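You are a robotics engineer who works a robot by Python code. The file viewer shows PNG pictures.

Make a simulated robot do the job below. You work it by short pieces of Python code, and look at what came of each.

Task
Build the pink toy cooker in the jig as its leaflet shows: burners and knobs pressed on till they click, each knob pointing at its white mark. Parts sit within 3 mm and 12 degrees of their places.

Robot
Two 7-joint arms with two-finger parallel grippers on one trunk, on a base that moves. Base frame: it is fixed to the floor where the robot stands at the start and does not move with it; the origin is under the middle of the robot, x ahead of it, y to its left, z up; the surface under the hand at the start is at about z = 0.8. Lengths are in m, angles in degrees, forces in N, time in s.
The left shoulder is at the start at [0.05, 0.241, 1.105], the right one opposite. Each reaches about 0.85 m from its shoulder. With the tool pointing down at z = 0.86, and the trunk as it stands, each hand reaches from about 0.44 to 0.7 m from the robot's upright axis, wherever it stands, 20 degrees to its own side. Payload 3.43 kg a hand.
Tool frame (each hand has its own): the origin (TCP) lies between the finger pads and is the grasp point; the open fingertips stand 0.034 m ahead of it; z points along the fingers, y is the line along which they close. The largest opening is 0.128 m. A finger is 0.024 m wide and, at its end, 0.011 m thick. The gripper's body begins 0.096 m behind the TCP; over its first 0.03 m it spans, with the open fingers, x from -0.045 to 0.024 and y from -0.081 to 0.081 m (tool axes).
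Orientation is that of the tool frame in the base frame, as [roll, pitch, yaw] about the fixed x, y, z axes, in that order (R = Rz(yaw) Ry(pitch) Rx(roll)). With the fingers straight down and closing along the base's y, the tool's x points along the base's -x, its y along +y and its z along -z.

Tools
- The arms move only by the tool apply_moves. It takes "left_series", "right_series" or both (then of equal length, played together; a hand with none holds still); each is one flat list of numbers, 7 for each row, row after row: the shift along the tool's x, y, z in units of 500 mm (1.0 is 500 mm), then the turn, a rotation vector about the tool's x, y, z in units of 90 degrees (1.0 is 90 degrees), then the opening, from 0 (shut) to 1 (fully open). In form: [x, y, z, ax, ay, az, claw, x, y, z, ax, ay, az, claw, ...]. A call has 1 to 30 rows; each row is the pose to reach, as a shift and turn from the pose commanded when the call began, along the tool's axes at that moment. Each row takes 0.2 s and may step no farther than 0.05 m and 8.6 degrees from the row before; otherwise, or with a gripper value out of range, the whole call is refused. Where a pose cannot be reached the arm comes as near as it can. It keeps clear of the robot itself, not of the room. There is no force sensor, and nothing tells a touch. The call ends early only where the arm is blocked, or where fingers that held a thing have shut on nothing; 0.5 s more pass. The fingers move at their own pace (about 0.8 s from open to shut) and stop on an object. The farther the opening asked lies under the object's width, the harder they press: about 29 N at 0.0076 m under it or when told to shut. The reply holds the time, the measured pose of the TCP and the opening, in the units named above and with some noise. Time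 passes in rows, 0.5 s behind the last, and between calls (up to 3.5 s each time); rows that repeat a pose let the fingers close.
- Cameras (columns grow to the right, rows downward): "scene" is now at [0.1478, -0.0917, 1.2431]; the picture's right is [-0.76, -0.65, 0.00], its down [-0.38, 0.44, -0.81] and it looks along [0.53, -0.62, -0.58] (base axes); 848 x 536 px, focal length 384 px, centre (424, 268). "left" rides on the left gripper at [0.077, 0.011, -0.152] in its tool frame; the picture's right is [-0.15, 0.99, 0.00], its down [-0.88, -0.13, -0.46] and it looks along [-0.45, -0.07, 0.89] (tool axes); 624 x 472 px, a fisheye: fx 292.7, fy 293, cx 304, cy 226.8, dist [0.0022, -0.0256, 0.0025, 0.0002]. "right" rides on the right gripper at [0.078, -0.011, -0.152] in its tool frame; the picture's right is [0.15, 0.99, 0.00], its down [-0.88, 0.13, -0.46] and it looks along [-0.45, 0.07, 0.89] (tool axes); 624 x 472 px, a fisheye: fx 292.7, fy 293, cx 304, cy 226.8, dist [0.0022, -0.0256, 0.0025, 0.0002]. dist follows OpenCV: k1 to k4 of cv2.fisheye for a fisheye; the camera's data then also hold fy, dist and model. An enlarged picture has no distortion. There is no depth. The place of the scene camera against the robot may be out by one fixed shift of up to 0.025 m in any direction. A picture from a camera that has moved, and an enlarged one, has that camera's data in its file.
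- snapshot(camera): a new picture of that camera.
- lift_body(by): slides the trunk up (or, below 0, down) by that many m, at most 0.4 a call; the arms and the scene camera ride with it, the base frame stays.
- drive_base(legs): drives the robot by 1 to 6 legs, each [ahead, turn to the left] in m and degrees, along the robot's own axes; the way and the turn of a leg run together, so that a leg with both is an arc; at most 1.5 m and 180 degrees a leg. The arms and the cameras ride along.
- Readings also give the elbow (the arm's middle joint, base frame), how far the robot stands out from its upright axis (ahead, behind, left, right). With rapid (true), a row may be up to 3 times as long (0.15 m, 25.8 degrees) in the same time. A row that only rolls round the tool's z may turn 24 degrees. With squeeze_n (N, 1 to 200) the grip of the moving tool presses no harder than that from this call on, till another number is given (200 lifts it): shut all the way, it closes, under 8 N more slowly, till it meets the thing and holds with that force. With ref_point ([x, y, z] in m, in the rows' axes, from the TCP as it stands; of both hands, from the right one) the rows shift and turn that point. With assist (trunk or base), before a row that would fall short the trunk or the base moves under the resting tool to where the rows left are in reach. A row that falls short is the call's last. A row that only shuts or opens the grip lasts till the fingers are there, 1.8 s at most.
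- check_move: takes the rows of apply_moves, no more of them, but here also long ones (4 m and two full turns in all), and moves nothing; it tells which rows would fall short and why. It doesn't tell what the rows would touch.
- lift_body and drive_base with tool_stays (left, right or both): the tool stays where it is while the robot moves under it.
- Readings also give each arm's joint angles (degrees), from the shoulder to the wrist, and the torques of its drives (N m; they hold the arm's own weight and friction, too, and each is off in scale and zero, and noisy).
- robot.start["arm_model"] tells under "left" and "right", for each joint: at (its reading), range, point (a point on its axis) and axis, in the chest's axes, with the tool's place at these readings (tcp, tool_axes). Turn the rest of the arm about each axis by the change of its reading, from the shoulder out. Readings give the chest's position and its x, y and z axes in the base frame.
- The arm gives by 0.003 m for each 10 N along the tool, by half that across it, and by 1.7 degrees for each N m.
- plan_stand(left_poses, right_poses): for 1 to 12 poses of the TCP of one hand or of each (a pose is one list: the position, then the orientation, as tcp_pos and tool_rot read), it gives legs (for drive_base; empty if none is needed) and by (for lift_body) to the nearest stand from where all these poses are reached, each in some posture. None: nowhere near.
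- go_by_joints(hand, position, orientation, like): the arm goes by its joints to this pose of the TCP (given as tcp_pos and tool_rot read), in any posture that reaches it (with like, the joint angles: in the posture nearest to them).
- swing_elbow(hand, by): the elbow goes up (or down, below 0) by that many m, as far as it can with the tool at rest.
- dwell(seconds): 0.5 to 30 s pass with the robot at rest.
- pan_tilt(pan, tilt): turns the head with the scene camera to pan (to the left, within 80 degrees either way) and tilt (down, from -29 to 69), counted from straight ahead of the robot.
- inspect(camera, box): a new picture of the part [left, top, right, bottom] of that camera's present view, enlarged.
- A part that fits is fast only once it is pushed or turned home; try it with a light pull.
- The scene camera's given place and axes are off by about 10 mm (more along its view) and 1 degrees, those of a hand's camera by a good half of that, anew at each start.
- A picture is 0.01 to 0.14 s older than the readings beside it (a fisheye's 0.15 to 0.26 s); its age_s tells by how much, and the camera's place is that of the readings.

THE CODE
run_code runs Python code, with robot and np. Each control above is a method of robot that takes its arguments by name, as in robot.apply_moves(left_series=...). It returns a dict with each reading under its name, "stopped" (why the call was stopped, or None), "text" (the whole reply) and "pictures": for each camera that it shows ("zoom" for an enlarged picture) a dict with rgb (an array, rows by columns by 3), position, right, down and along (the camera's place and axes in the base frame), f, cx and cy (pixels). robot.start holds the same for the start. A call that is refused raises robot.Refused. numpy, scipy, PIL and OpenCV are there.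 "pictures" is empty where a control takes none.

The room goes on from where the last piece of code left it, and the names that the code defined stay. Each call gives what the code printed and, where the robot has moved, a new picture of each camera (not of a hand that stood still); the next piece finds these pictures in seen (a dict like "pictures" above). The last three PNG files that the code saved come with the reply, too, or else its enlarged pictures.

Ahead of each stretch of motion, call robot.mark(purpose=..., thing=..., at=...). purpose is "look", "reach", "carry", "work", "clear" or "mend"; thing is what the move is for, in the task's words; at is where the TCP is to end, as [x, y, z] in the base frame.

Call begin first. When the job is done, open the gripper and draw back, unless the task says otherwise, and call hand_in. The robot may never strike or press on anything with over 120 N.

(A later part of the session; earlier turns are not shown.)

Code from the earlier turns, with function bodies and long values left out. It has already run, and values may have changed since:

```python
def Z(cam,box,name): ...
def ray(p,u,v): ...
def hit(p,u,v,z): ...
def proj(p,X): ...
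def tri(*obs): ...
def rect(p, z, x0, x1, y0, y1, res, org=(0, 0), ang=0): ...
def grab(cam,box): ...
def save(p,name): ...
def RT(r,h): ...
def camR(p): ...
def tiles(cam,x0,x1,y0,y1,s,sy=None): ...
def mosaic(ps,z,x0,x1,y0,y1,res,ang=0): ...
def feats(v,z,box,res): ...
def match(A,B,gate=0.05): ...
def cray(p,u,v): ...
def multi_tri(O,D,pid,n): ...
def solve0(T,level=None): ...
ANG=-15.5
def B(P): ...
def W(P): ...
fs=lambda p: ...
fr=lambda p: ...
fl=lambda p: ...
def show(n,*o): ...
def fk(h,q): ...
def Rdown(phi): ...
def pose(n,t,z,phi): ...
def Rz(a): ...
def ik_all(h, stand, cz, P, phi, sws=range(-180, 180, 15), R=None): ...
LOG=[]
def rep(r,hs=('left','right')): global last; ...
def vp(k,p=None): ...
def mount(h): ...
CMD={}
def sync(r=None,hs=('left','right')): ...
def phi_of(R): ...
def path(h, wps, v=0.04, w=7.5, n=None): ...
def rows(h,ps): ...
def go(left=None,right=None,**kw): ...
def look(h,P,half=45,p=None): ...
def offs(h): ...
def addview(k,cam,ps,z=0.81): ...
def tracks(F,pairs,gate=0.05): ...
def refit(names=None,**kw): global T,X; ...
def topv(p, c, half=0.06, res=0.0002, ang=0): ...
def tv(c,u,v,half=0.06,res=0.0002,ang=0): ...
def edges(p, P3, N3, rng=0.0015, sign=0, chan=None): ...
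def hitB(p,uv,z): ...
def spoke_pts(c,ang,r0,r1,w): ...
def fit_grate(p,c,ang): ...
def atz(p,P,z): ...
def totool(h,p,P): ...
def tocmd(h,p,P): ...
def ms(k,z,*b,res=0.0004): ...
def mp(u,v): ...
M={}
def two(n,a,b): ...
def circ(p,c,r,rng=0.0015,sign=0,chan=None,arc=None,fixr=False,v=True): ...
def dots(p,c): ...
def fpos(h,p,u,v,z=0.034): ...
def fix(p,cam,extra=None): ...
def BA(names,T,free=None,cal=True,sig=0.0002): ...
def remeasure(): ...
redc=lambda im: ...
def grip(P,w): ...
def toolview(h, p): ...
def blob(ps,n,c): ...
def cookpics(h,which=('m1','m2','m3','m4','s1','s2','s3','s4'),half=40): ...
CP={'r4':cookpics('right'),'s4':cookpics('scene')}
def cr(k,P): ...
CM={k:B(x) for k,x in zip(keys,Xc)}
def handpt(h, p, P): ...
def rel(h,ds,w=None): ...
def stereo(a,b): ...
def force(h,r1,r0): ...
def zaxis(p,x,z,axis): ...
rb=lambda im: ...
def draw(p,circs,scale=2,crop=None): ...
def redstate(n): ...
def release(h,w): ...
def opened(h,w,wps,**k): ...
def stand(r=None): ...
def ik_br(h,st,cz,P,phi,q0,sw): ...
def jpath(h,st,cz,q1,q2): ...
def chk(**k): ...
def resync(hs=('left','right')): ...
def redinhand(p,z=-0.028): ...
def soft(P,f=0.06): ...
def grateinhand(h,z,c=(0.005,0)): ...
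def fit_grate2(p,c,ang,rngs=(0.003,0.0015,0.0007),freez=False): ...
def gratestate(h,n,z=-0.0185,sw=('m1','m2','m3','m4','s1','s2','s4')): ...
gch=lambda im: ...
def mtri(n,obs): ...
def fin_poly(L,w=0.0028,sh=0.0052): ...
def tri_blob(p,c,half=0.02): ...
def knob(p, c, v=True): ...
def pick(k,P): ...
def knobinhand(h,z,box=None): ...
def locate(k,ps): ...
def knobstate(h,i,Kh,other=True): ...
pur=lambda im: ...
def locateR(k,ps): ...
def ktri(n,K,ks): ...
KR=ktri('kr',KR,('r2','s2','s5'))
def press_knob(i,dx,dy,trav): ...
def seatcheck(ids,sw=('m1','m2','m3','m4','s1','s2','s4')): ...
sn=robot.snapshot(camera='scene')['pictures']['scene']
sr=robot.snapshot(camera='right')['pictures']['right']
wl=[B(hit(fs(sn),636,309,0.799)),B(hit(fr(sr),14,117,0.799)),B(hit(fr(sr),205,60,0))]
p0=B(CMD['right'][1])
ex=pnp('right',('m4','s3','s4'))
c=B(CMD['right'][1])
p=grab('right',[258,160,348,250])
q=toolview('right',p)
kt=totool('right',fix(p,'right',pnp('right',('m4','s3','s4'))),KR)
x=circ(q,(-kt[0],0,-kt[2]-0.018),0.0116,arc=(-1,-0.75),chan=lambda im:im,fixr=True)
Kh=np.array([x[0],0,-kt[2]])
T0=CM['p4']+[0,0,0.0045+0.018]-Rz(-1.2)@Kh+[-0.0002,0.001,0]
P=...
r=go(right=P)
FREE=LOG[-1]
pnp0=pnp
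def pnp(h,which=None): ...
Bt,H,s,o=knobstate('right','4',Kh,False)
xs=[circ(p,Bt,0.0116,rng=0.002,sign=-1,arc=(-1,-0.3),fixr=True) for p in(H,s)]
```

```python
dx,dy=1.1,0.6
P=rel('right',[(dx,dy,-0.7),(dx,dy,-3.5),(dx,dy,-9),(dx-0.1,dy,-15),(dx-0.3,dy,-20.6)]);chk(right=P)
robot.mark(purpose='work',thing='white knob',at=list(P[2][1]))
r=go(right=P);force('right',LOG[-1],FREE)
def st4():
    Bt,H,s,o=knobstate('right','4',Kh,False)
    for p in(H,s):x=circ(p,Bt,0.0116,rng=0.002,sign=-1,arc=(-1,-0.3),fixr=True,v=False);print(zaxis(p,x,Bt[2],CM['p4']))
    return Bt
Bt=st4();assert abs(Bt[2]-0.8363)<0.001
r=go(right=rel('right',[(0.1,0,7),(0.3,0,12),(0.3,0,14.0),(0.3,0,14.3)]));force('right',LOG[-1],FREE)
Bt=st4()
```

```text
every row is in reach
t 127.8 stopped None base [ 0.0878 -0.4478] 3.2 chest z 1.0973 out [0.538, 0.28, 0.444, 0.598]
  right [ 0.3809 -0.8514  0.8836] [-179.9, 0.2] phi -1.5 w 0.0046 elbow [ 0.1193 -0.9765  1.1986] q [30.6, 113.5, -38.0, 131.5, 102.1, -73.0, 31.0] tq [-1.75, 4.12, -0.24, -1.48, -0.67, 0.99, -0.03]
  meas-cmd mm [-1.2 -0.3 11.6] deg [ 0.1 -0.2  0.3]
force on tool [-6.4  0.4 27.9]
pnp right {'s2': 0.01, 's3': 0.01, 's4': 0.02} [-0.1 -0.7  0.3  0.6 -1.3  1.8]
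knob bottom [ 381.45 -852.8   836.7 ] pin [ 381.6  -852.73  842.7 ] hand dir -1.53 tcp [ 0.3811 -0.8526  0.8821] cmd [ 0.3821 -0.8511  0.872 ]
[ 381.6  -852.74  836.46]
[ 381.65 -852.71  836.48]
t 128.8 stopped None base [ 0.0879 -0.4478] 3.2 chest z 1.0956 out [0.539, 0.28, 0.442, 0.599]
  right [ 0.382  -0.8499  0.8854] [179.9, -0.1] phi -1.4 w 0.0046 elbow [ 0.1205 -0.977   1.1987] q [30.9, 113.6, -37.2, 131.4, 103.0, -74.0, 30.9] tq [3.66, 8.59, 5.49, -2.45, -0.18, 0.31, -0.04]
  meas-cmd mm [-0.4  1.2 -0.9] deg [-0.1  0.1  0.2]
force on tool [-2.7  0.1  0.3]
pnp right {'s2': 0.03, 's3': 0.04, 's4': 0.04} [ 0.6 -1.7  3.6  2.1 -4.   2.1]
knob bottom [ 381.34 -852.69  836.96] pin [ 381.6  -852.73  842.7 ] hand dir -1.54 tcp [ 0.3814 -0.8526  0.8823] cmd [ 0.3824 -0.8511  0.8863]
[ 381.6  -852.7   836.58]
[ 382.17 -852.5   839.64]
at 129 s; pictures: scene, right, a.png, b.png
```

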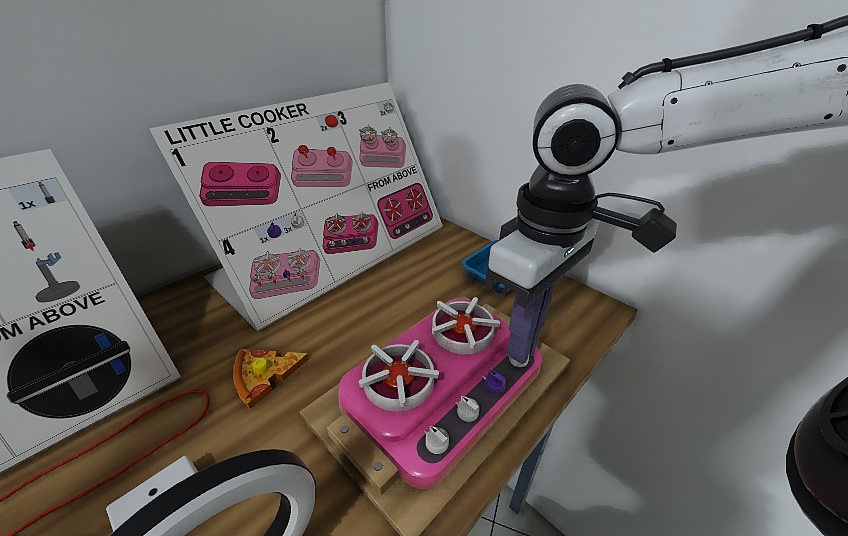

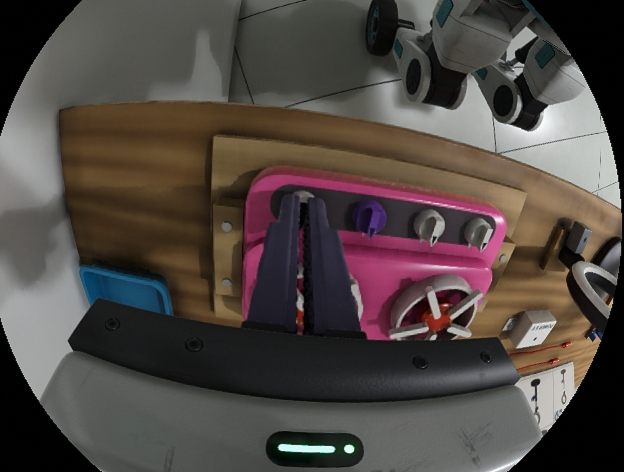

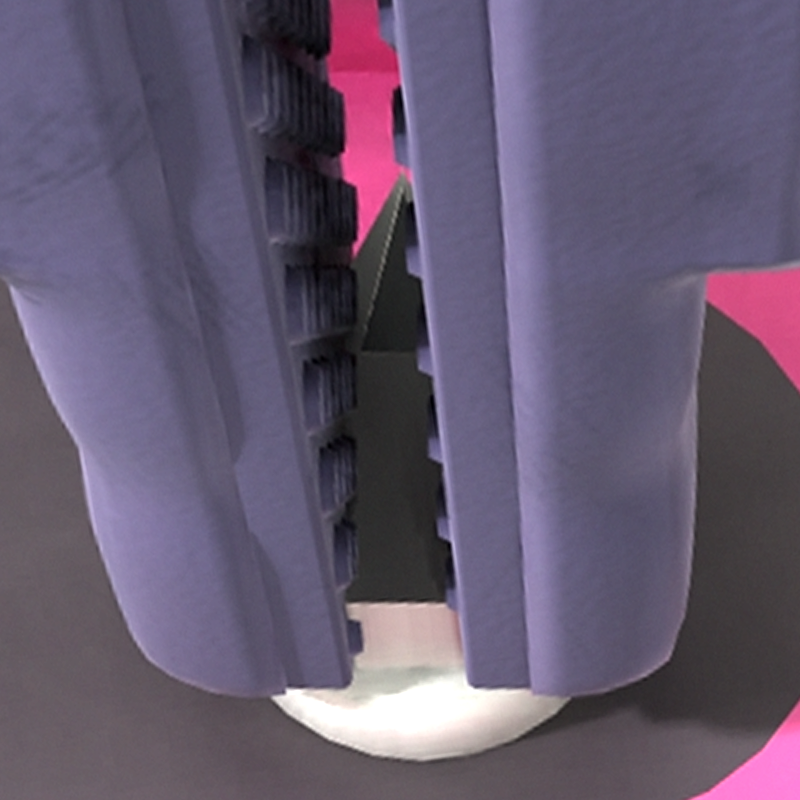

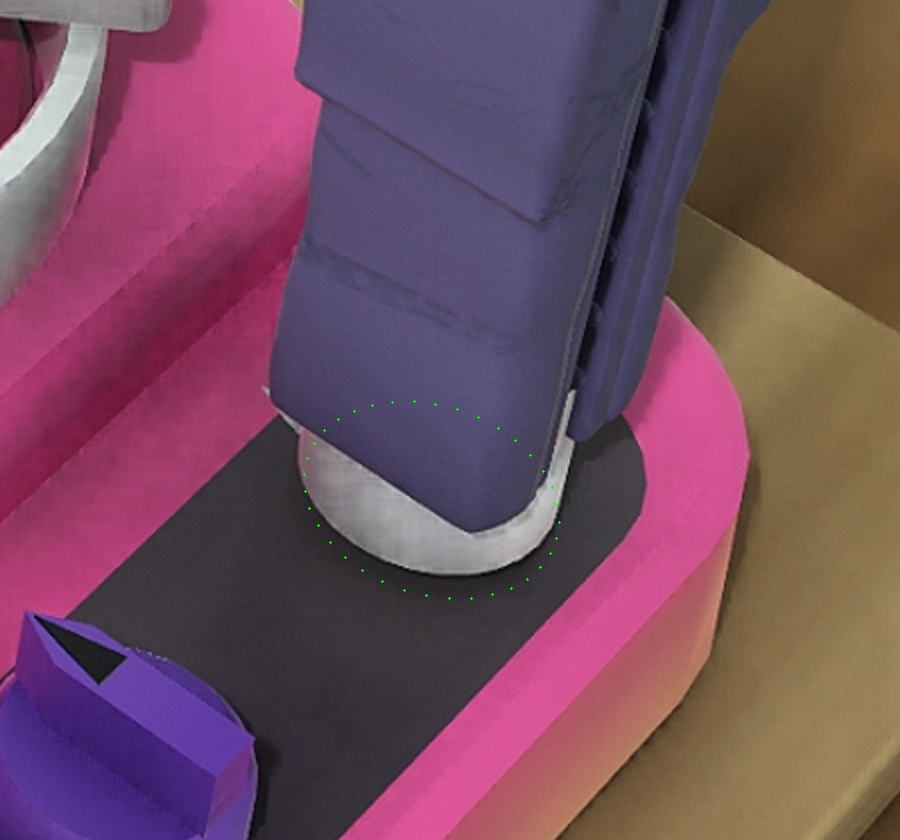

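```python
P=rel('right',[(-0.3,-0.1,3),(-0.3,-0.1,8),(-0.3,-0.1,9.5),(-0.3,-0.1,6),(-0.3,-0.1,2),(-0.3,-0.1,-2.5),(-0.4,-0.1,-8),(-0.5,-0.1,-12),(-0.6,-0.1,-15)]);chk(right=P)
robot.mark(purpose='mend',thing='white knob',at=list(P[5][1]))
r=go(right=P);force('right',LOG[-1],FREE)
Bt=st4();assert abs(Bt[2]-0.8365)<0.001
P=rel('right',[(0.1,0,6),(0.3,0,10.5),(0.3,0,12.8),(0.3,0,13.7),(0.3,0,14.0)])
robot.mark(purpose='work',thing='white knob',at=list(P[-1][1]))
r=go(right=P);force('right',LOG[-1],FREE)
Bt=st4()
```

```text
every row is in reach
t 130.9 stopped None base [ 0.0878 -0.4478] 3.2 chest z 1.0963 out [0.538, 0.28, 0.444, 0.598]
  right [ 0.3811 -0.8504  0.8834] [-179.9, 0.2] phi -1.6 w 0.0046 elbow [ 0.1222 -0.9792  1.2025] q [30.6, 113.5, -37.9, 131.4, 102.2, -73.1, 31.0] tq [-3.15, 3.19, -0.65, -1.64, -1.02, 1.02, 0.02]
  meas-cmd mm [-0.7  0.8 12.1] deg [ 0.1 -0.2  0.4]
force on tool [-8.   0.9 33.4]
pnp right {'s2': 0.0, 's3': 0.03, 's4': 0.04} [ 0.1 -1.  -0.9 -0.  -0.8  2.4]
knob bottom [ 381.44 -852.71  836.75] pin [ 381.6  -852.73  842.7 ] hand dir -1.55 tcp [ 0.3812 -0.8526  0.8821] cmd [ 0.3818 -0.8512  0.8713]
[ 381.6  -852.72  836.55]
[ 381.74 -852.67  836.38]
t 132.0 stopped None base [ 0.0879 -0.4478] 3.3 chest z 1.096 out [0.54, 0.28, 0.442, 0.599]
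  right [ 0.3813 -0.8506  0.8835] [179.8, 0.0] phi -1.4 w 0.0046 elbow [ 0.1221 -0.9762  1.2009] q [30.9, 113.7, -37.8, 131.6, 102.8, -73.3, 30.8] tq [4.96, 10.46, 6.15, -2.7, -0.4, -0.1, -0.02]
  meas-cmd mm [-0.8  0.6 -1.8] deg [-0.2 -0.   0.2]
force on tool [-0.4  1.8 -6.5]
pnp right {'s2': 0.01, 's3': 0.02, 's4': 0.02} [-0.2 -1.   1.1  1.1 -2.7  1. ]
knob bottom [ 381.38 -852.67  836.86] pin [ 381.6  -852.73  842.7 ] hand dir -1.53 tcp [ 0.3813 -0.8527  0.8822] cmd [ 0.3821 -0.8512  0.8853]
[ 381.6  -852.69  836.56]
[ 381.75 -852.67  836.51]
at 132 s; pictures: scene, right, a.png, b.png
```

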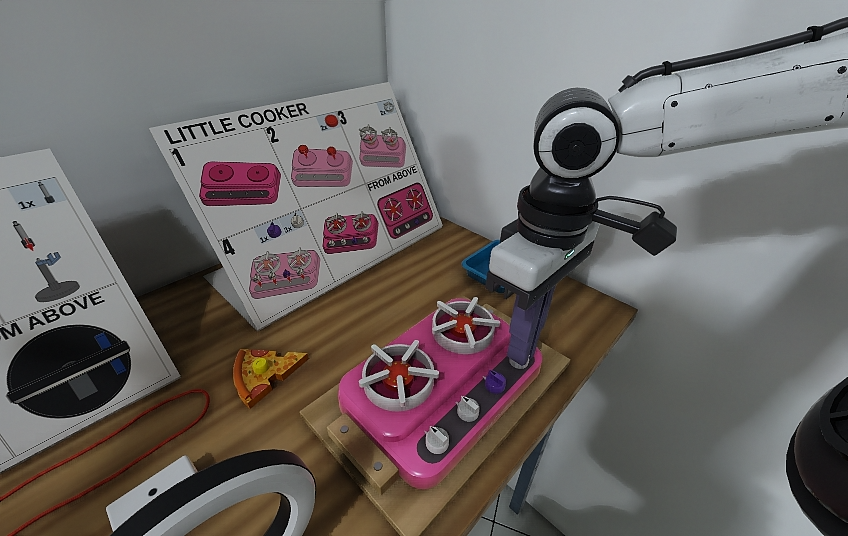

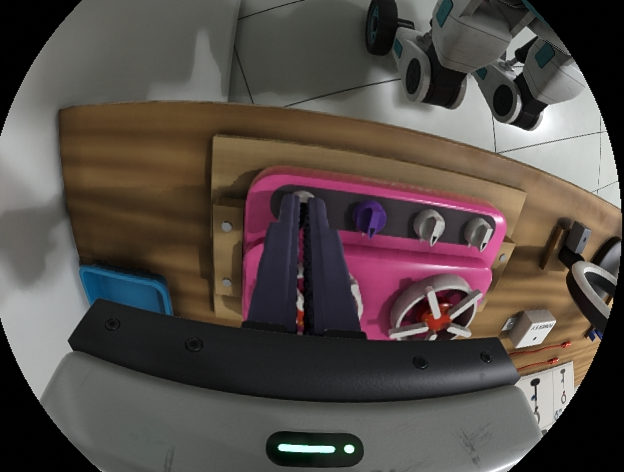

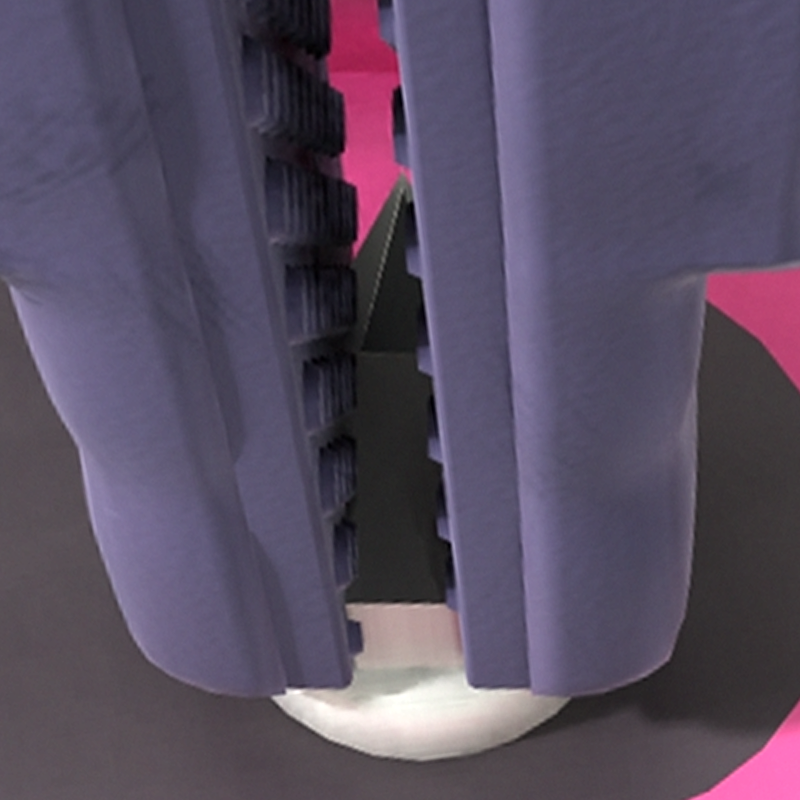

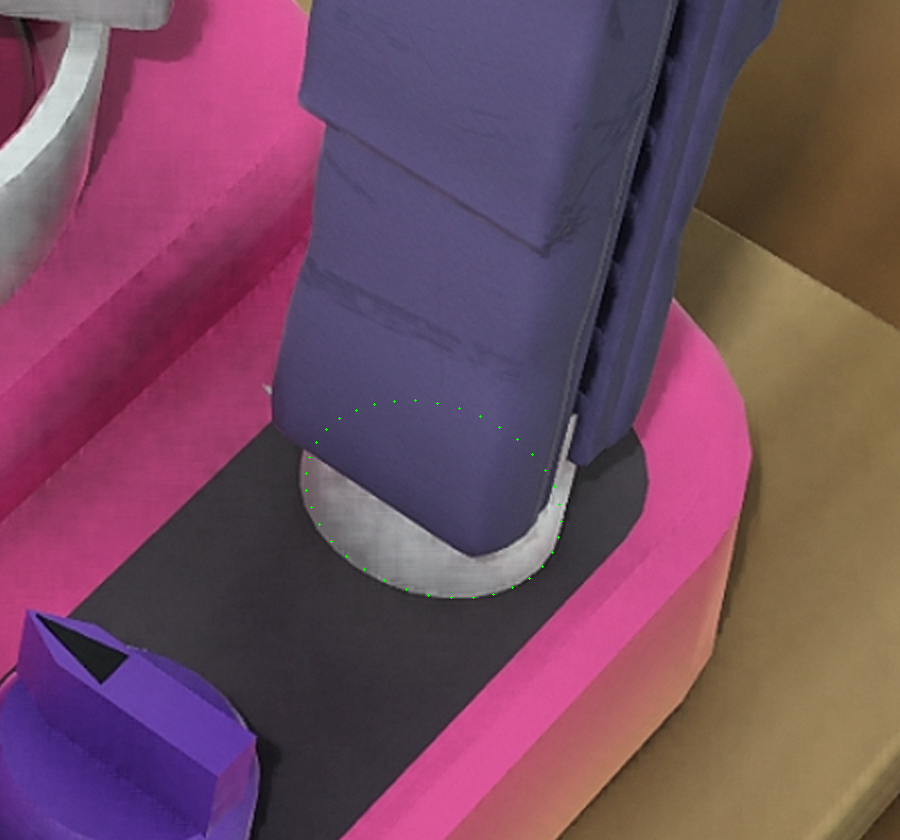

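```python
P0=rel('right',[(0,0,-2.2)]);keep=list(CMD['right']);CMD['right']=list(P0[-1]);p0=B(P0[-1][1])
P=P0+soft(opened('right',0.018,[(p0[0],p0[1],0.92,-1.2,0.02),(0.40,-0.84,0.99,-1.2,0.08),(0.42,-0.82,1.05,-1.2,0.128)],v=0.035));CMD['right']=keep;chk(right=P)
robot.mark(purpose='clear',thing='white knob',at=list(P[-1][1]))
r=go(right=P)
seatcheck('1234');exs=pnp('scene')
for i in '1234':
    s=fix(look('scene',CM['p'+i]+[0,0,0.008],62),'scene',exs);x=knob(s,np.r_[CM['p'+i][:2],0.855],False);print('knob',i,zaxis(s,x,0.855,CM['p'+i]),(CM['p'+i][:2]*1000).round(2),'angle',x[2].round(1),'mark at',np.degrees(np.arctan2(*(CM['m'+i]-CM['p'+i])[1::-1])).round(1))
ex=pnp0('right',('s1','s2','s3','s4'));ps=[fix(look('right',P_,55),'right',ex) for P_ in(CM['discL'],CM['discR'],(0.39,-0.727,0.84),(0.39,-0.83,0.84))]
for n,H in zip('LR',ps):
    s=fix(look('scene',M['disc'+n]+[0,0,0.01],85),'scene',exs);print(n,CM['pin'+n]*1000);fit_grate2(s,np.r_[CM['pin'+n][:2],0.8707],-1.2)
    for p in(s,H):
        try:dots(p,np.r_[CM['pin'+n][:2],0.8637])
        except Exception as e:print(e)
save(mosaic(ps,0.855,0.35,0.53,-0.91,-0.65,0.00025,ANG)[0],'a');save(grab('scene',[290,280,590,520]),'b')
```

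```text
every row is in reach
t 134.6 stopped None base [ 0.0879 -0.4478] 3.2 chest z 1.0951 out [0.539, 0.28, 0.442, 0.583]
  right [ 0.4194 -0.8197  1.0511] [179.9, 0.0] phi -1.4 w 0.1275 elbow [ 0.1544 -0.9534  1.2497] q [11.1, 119.3, 8.9, 116.0, 125.3, -94.5, 31.5] tq [4.79, 8.13, 4.19, -3.28, -0.08, 0.01, 0.01]
  meas-cmd mm [-0.6  0.3  1.1] deg [-0.1 -0.   0.2]
1 bottom [ 384.77 -702.35  835.72]
2 bottom [ 383.71 -752.47  836.04]
3 bottom [ 382.63 -802.62  836.13]
4 bottom [ 381.64 -852.71  836.39]
knob 1 [ 385.01 -702.17  854.83] [ 384.71 -702.4 ] angle -1.6 mark at -0.6
knob 2 [ 384.02 -752.28  854.95] [ 383.7  -752.47] angle -1.6 mark at -1.1
knob 3 [ 383.01 -802.44  854.92] [ 382.65 -802.61] angle -1.4 mark at -1.0
knob 4 [ 381.88 -852.62  855.07] [ 381.6  -852.73] angle -1.2 mark at -1.0
pnp right {'s1': 0.01, 's2': 0.05, 's3': 0.1, 's4': 0.08} [-0.6 -2.4  3.9  3.4 -5.2  0.4]
L [ 462.3955 -722.0605  858.4439]
grate2 [ 463.19 -723.01   -1.82  870.7 ] res 3.1e-05 71
dots 8 [ 462.67 -721.87   12.88] ang -2.4 r/h 0.03645
dots 6 [ 462.67 -721.86   12.84] ang -2.0 r/h 0.03857
R [ 459.9  -836.35  858.5 ]
grate2 [ 459.5  -836.59   -1.13  870.7 ] res 5.1e-05 71
dots 8 [ 460.54 -836.36   12.91] ang -2.2 r/h 0.03656
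dots 7 [ 460.27 -836.27   12.84] ang -1.6 r/h 0.03857
at 135 s; pictures: scene, right, c.png, a.png, b.png
```

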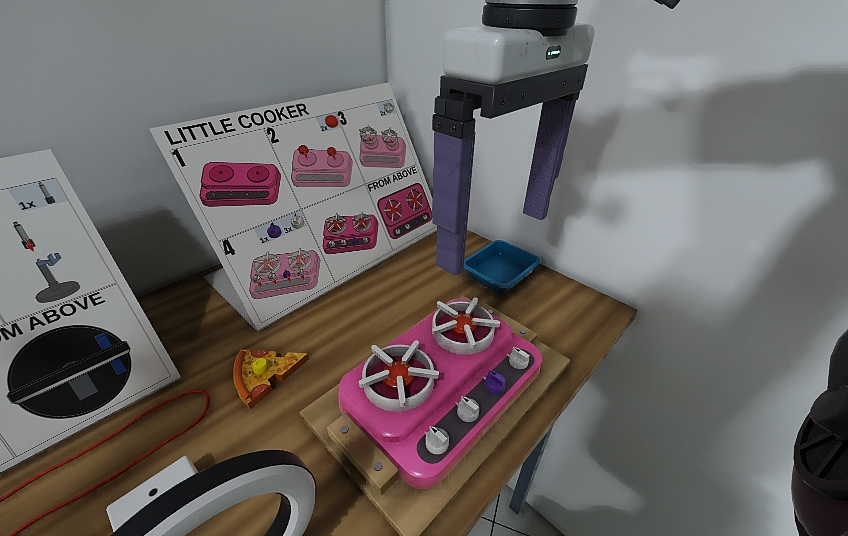

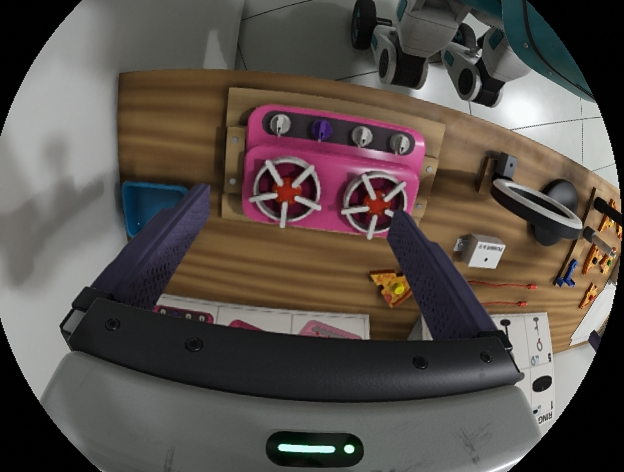

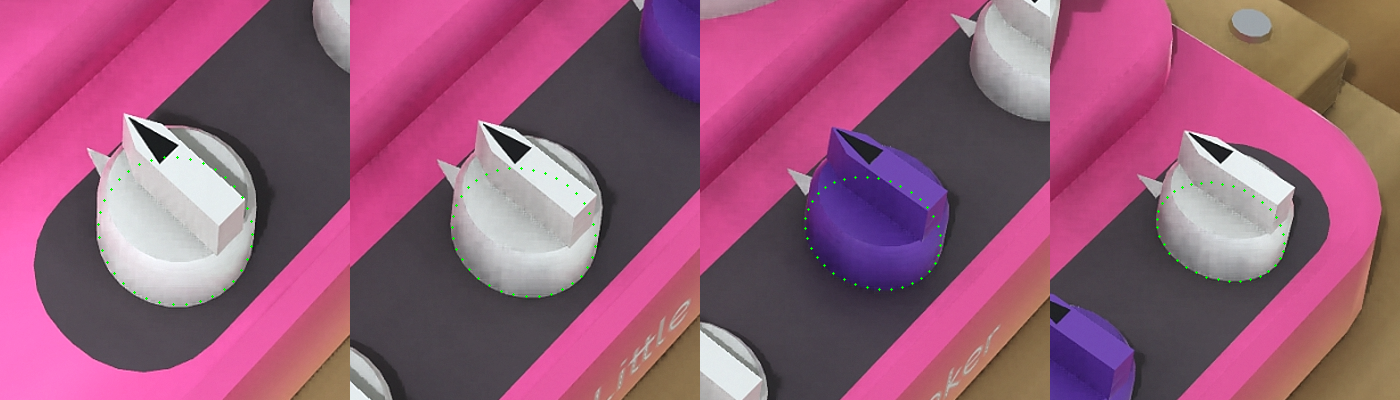

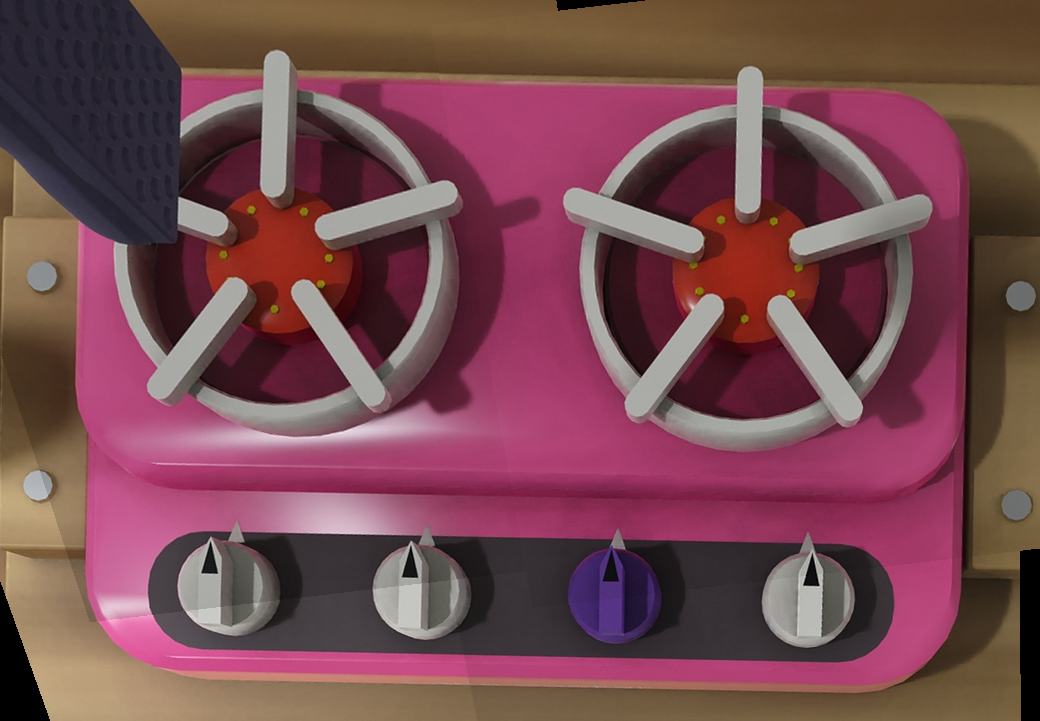

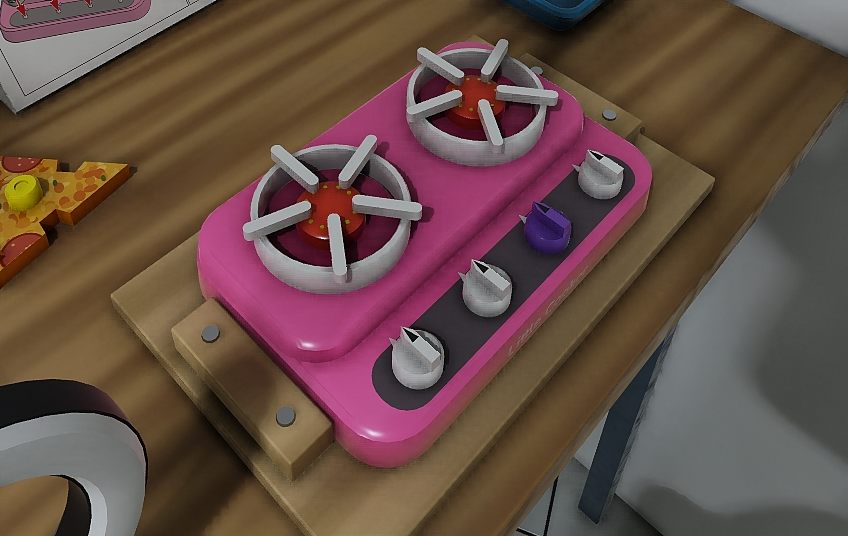

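Request:
hand_in()

```text
Handed in.
```

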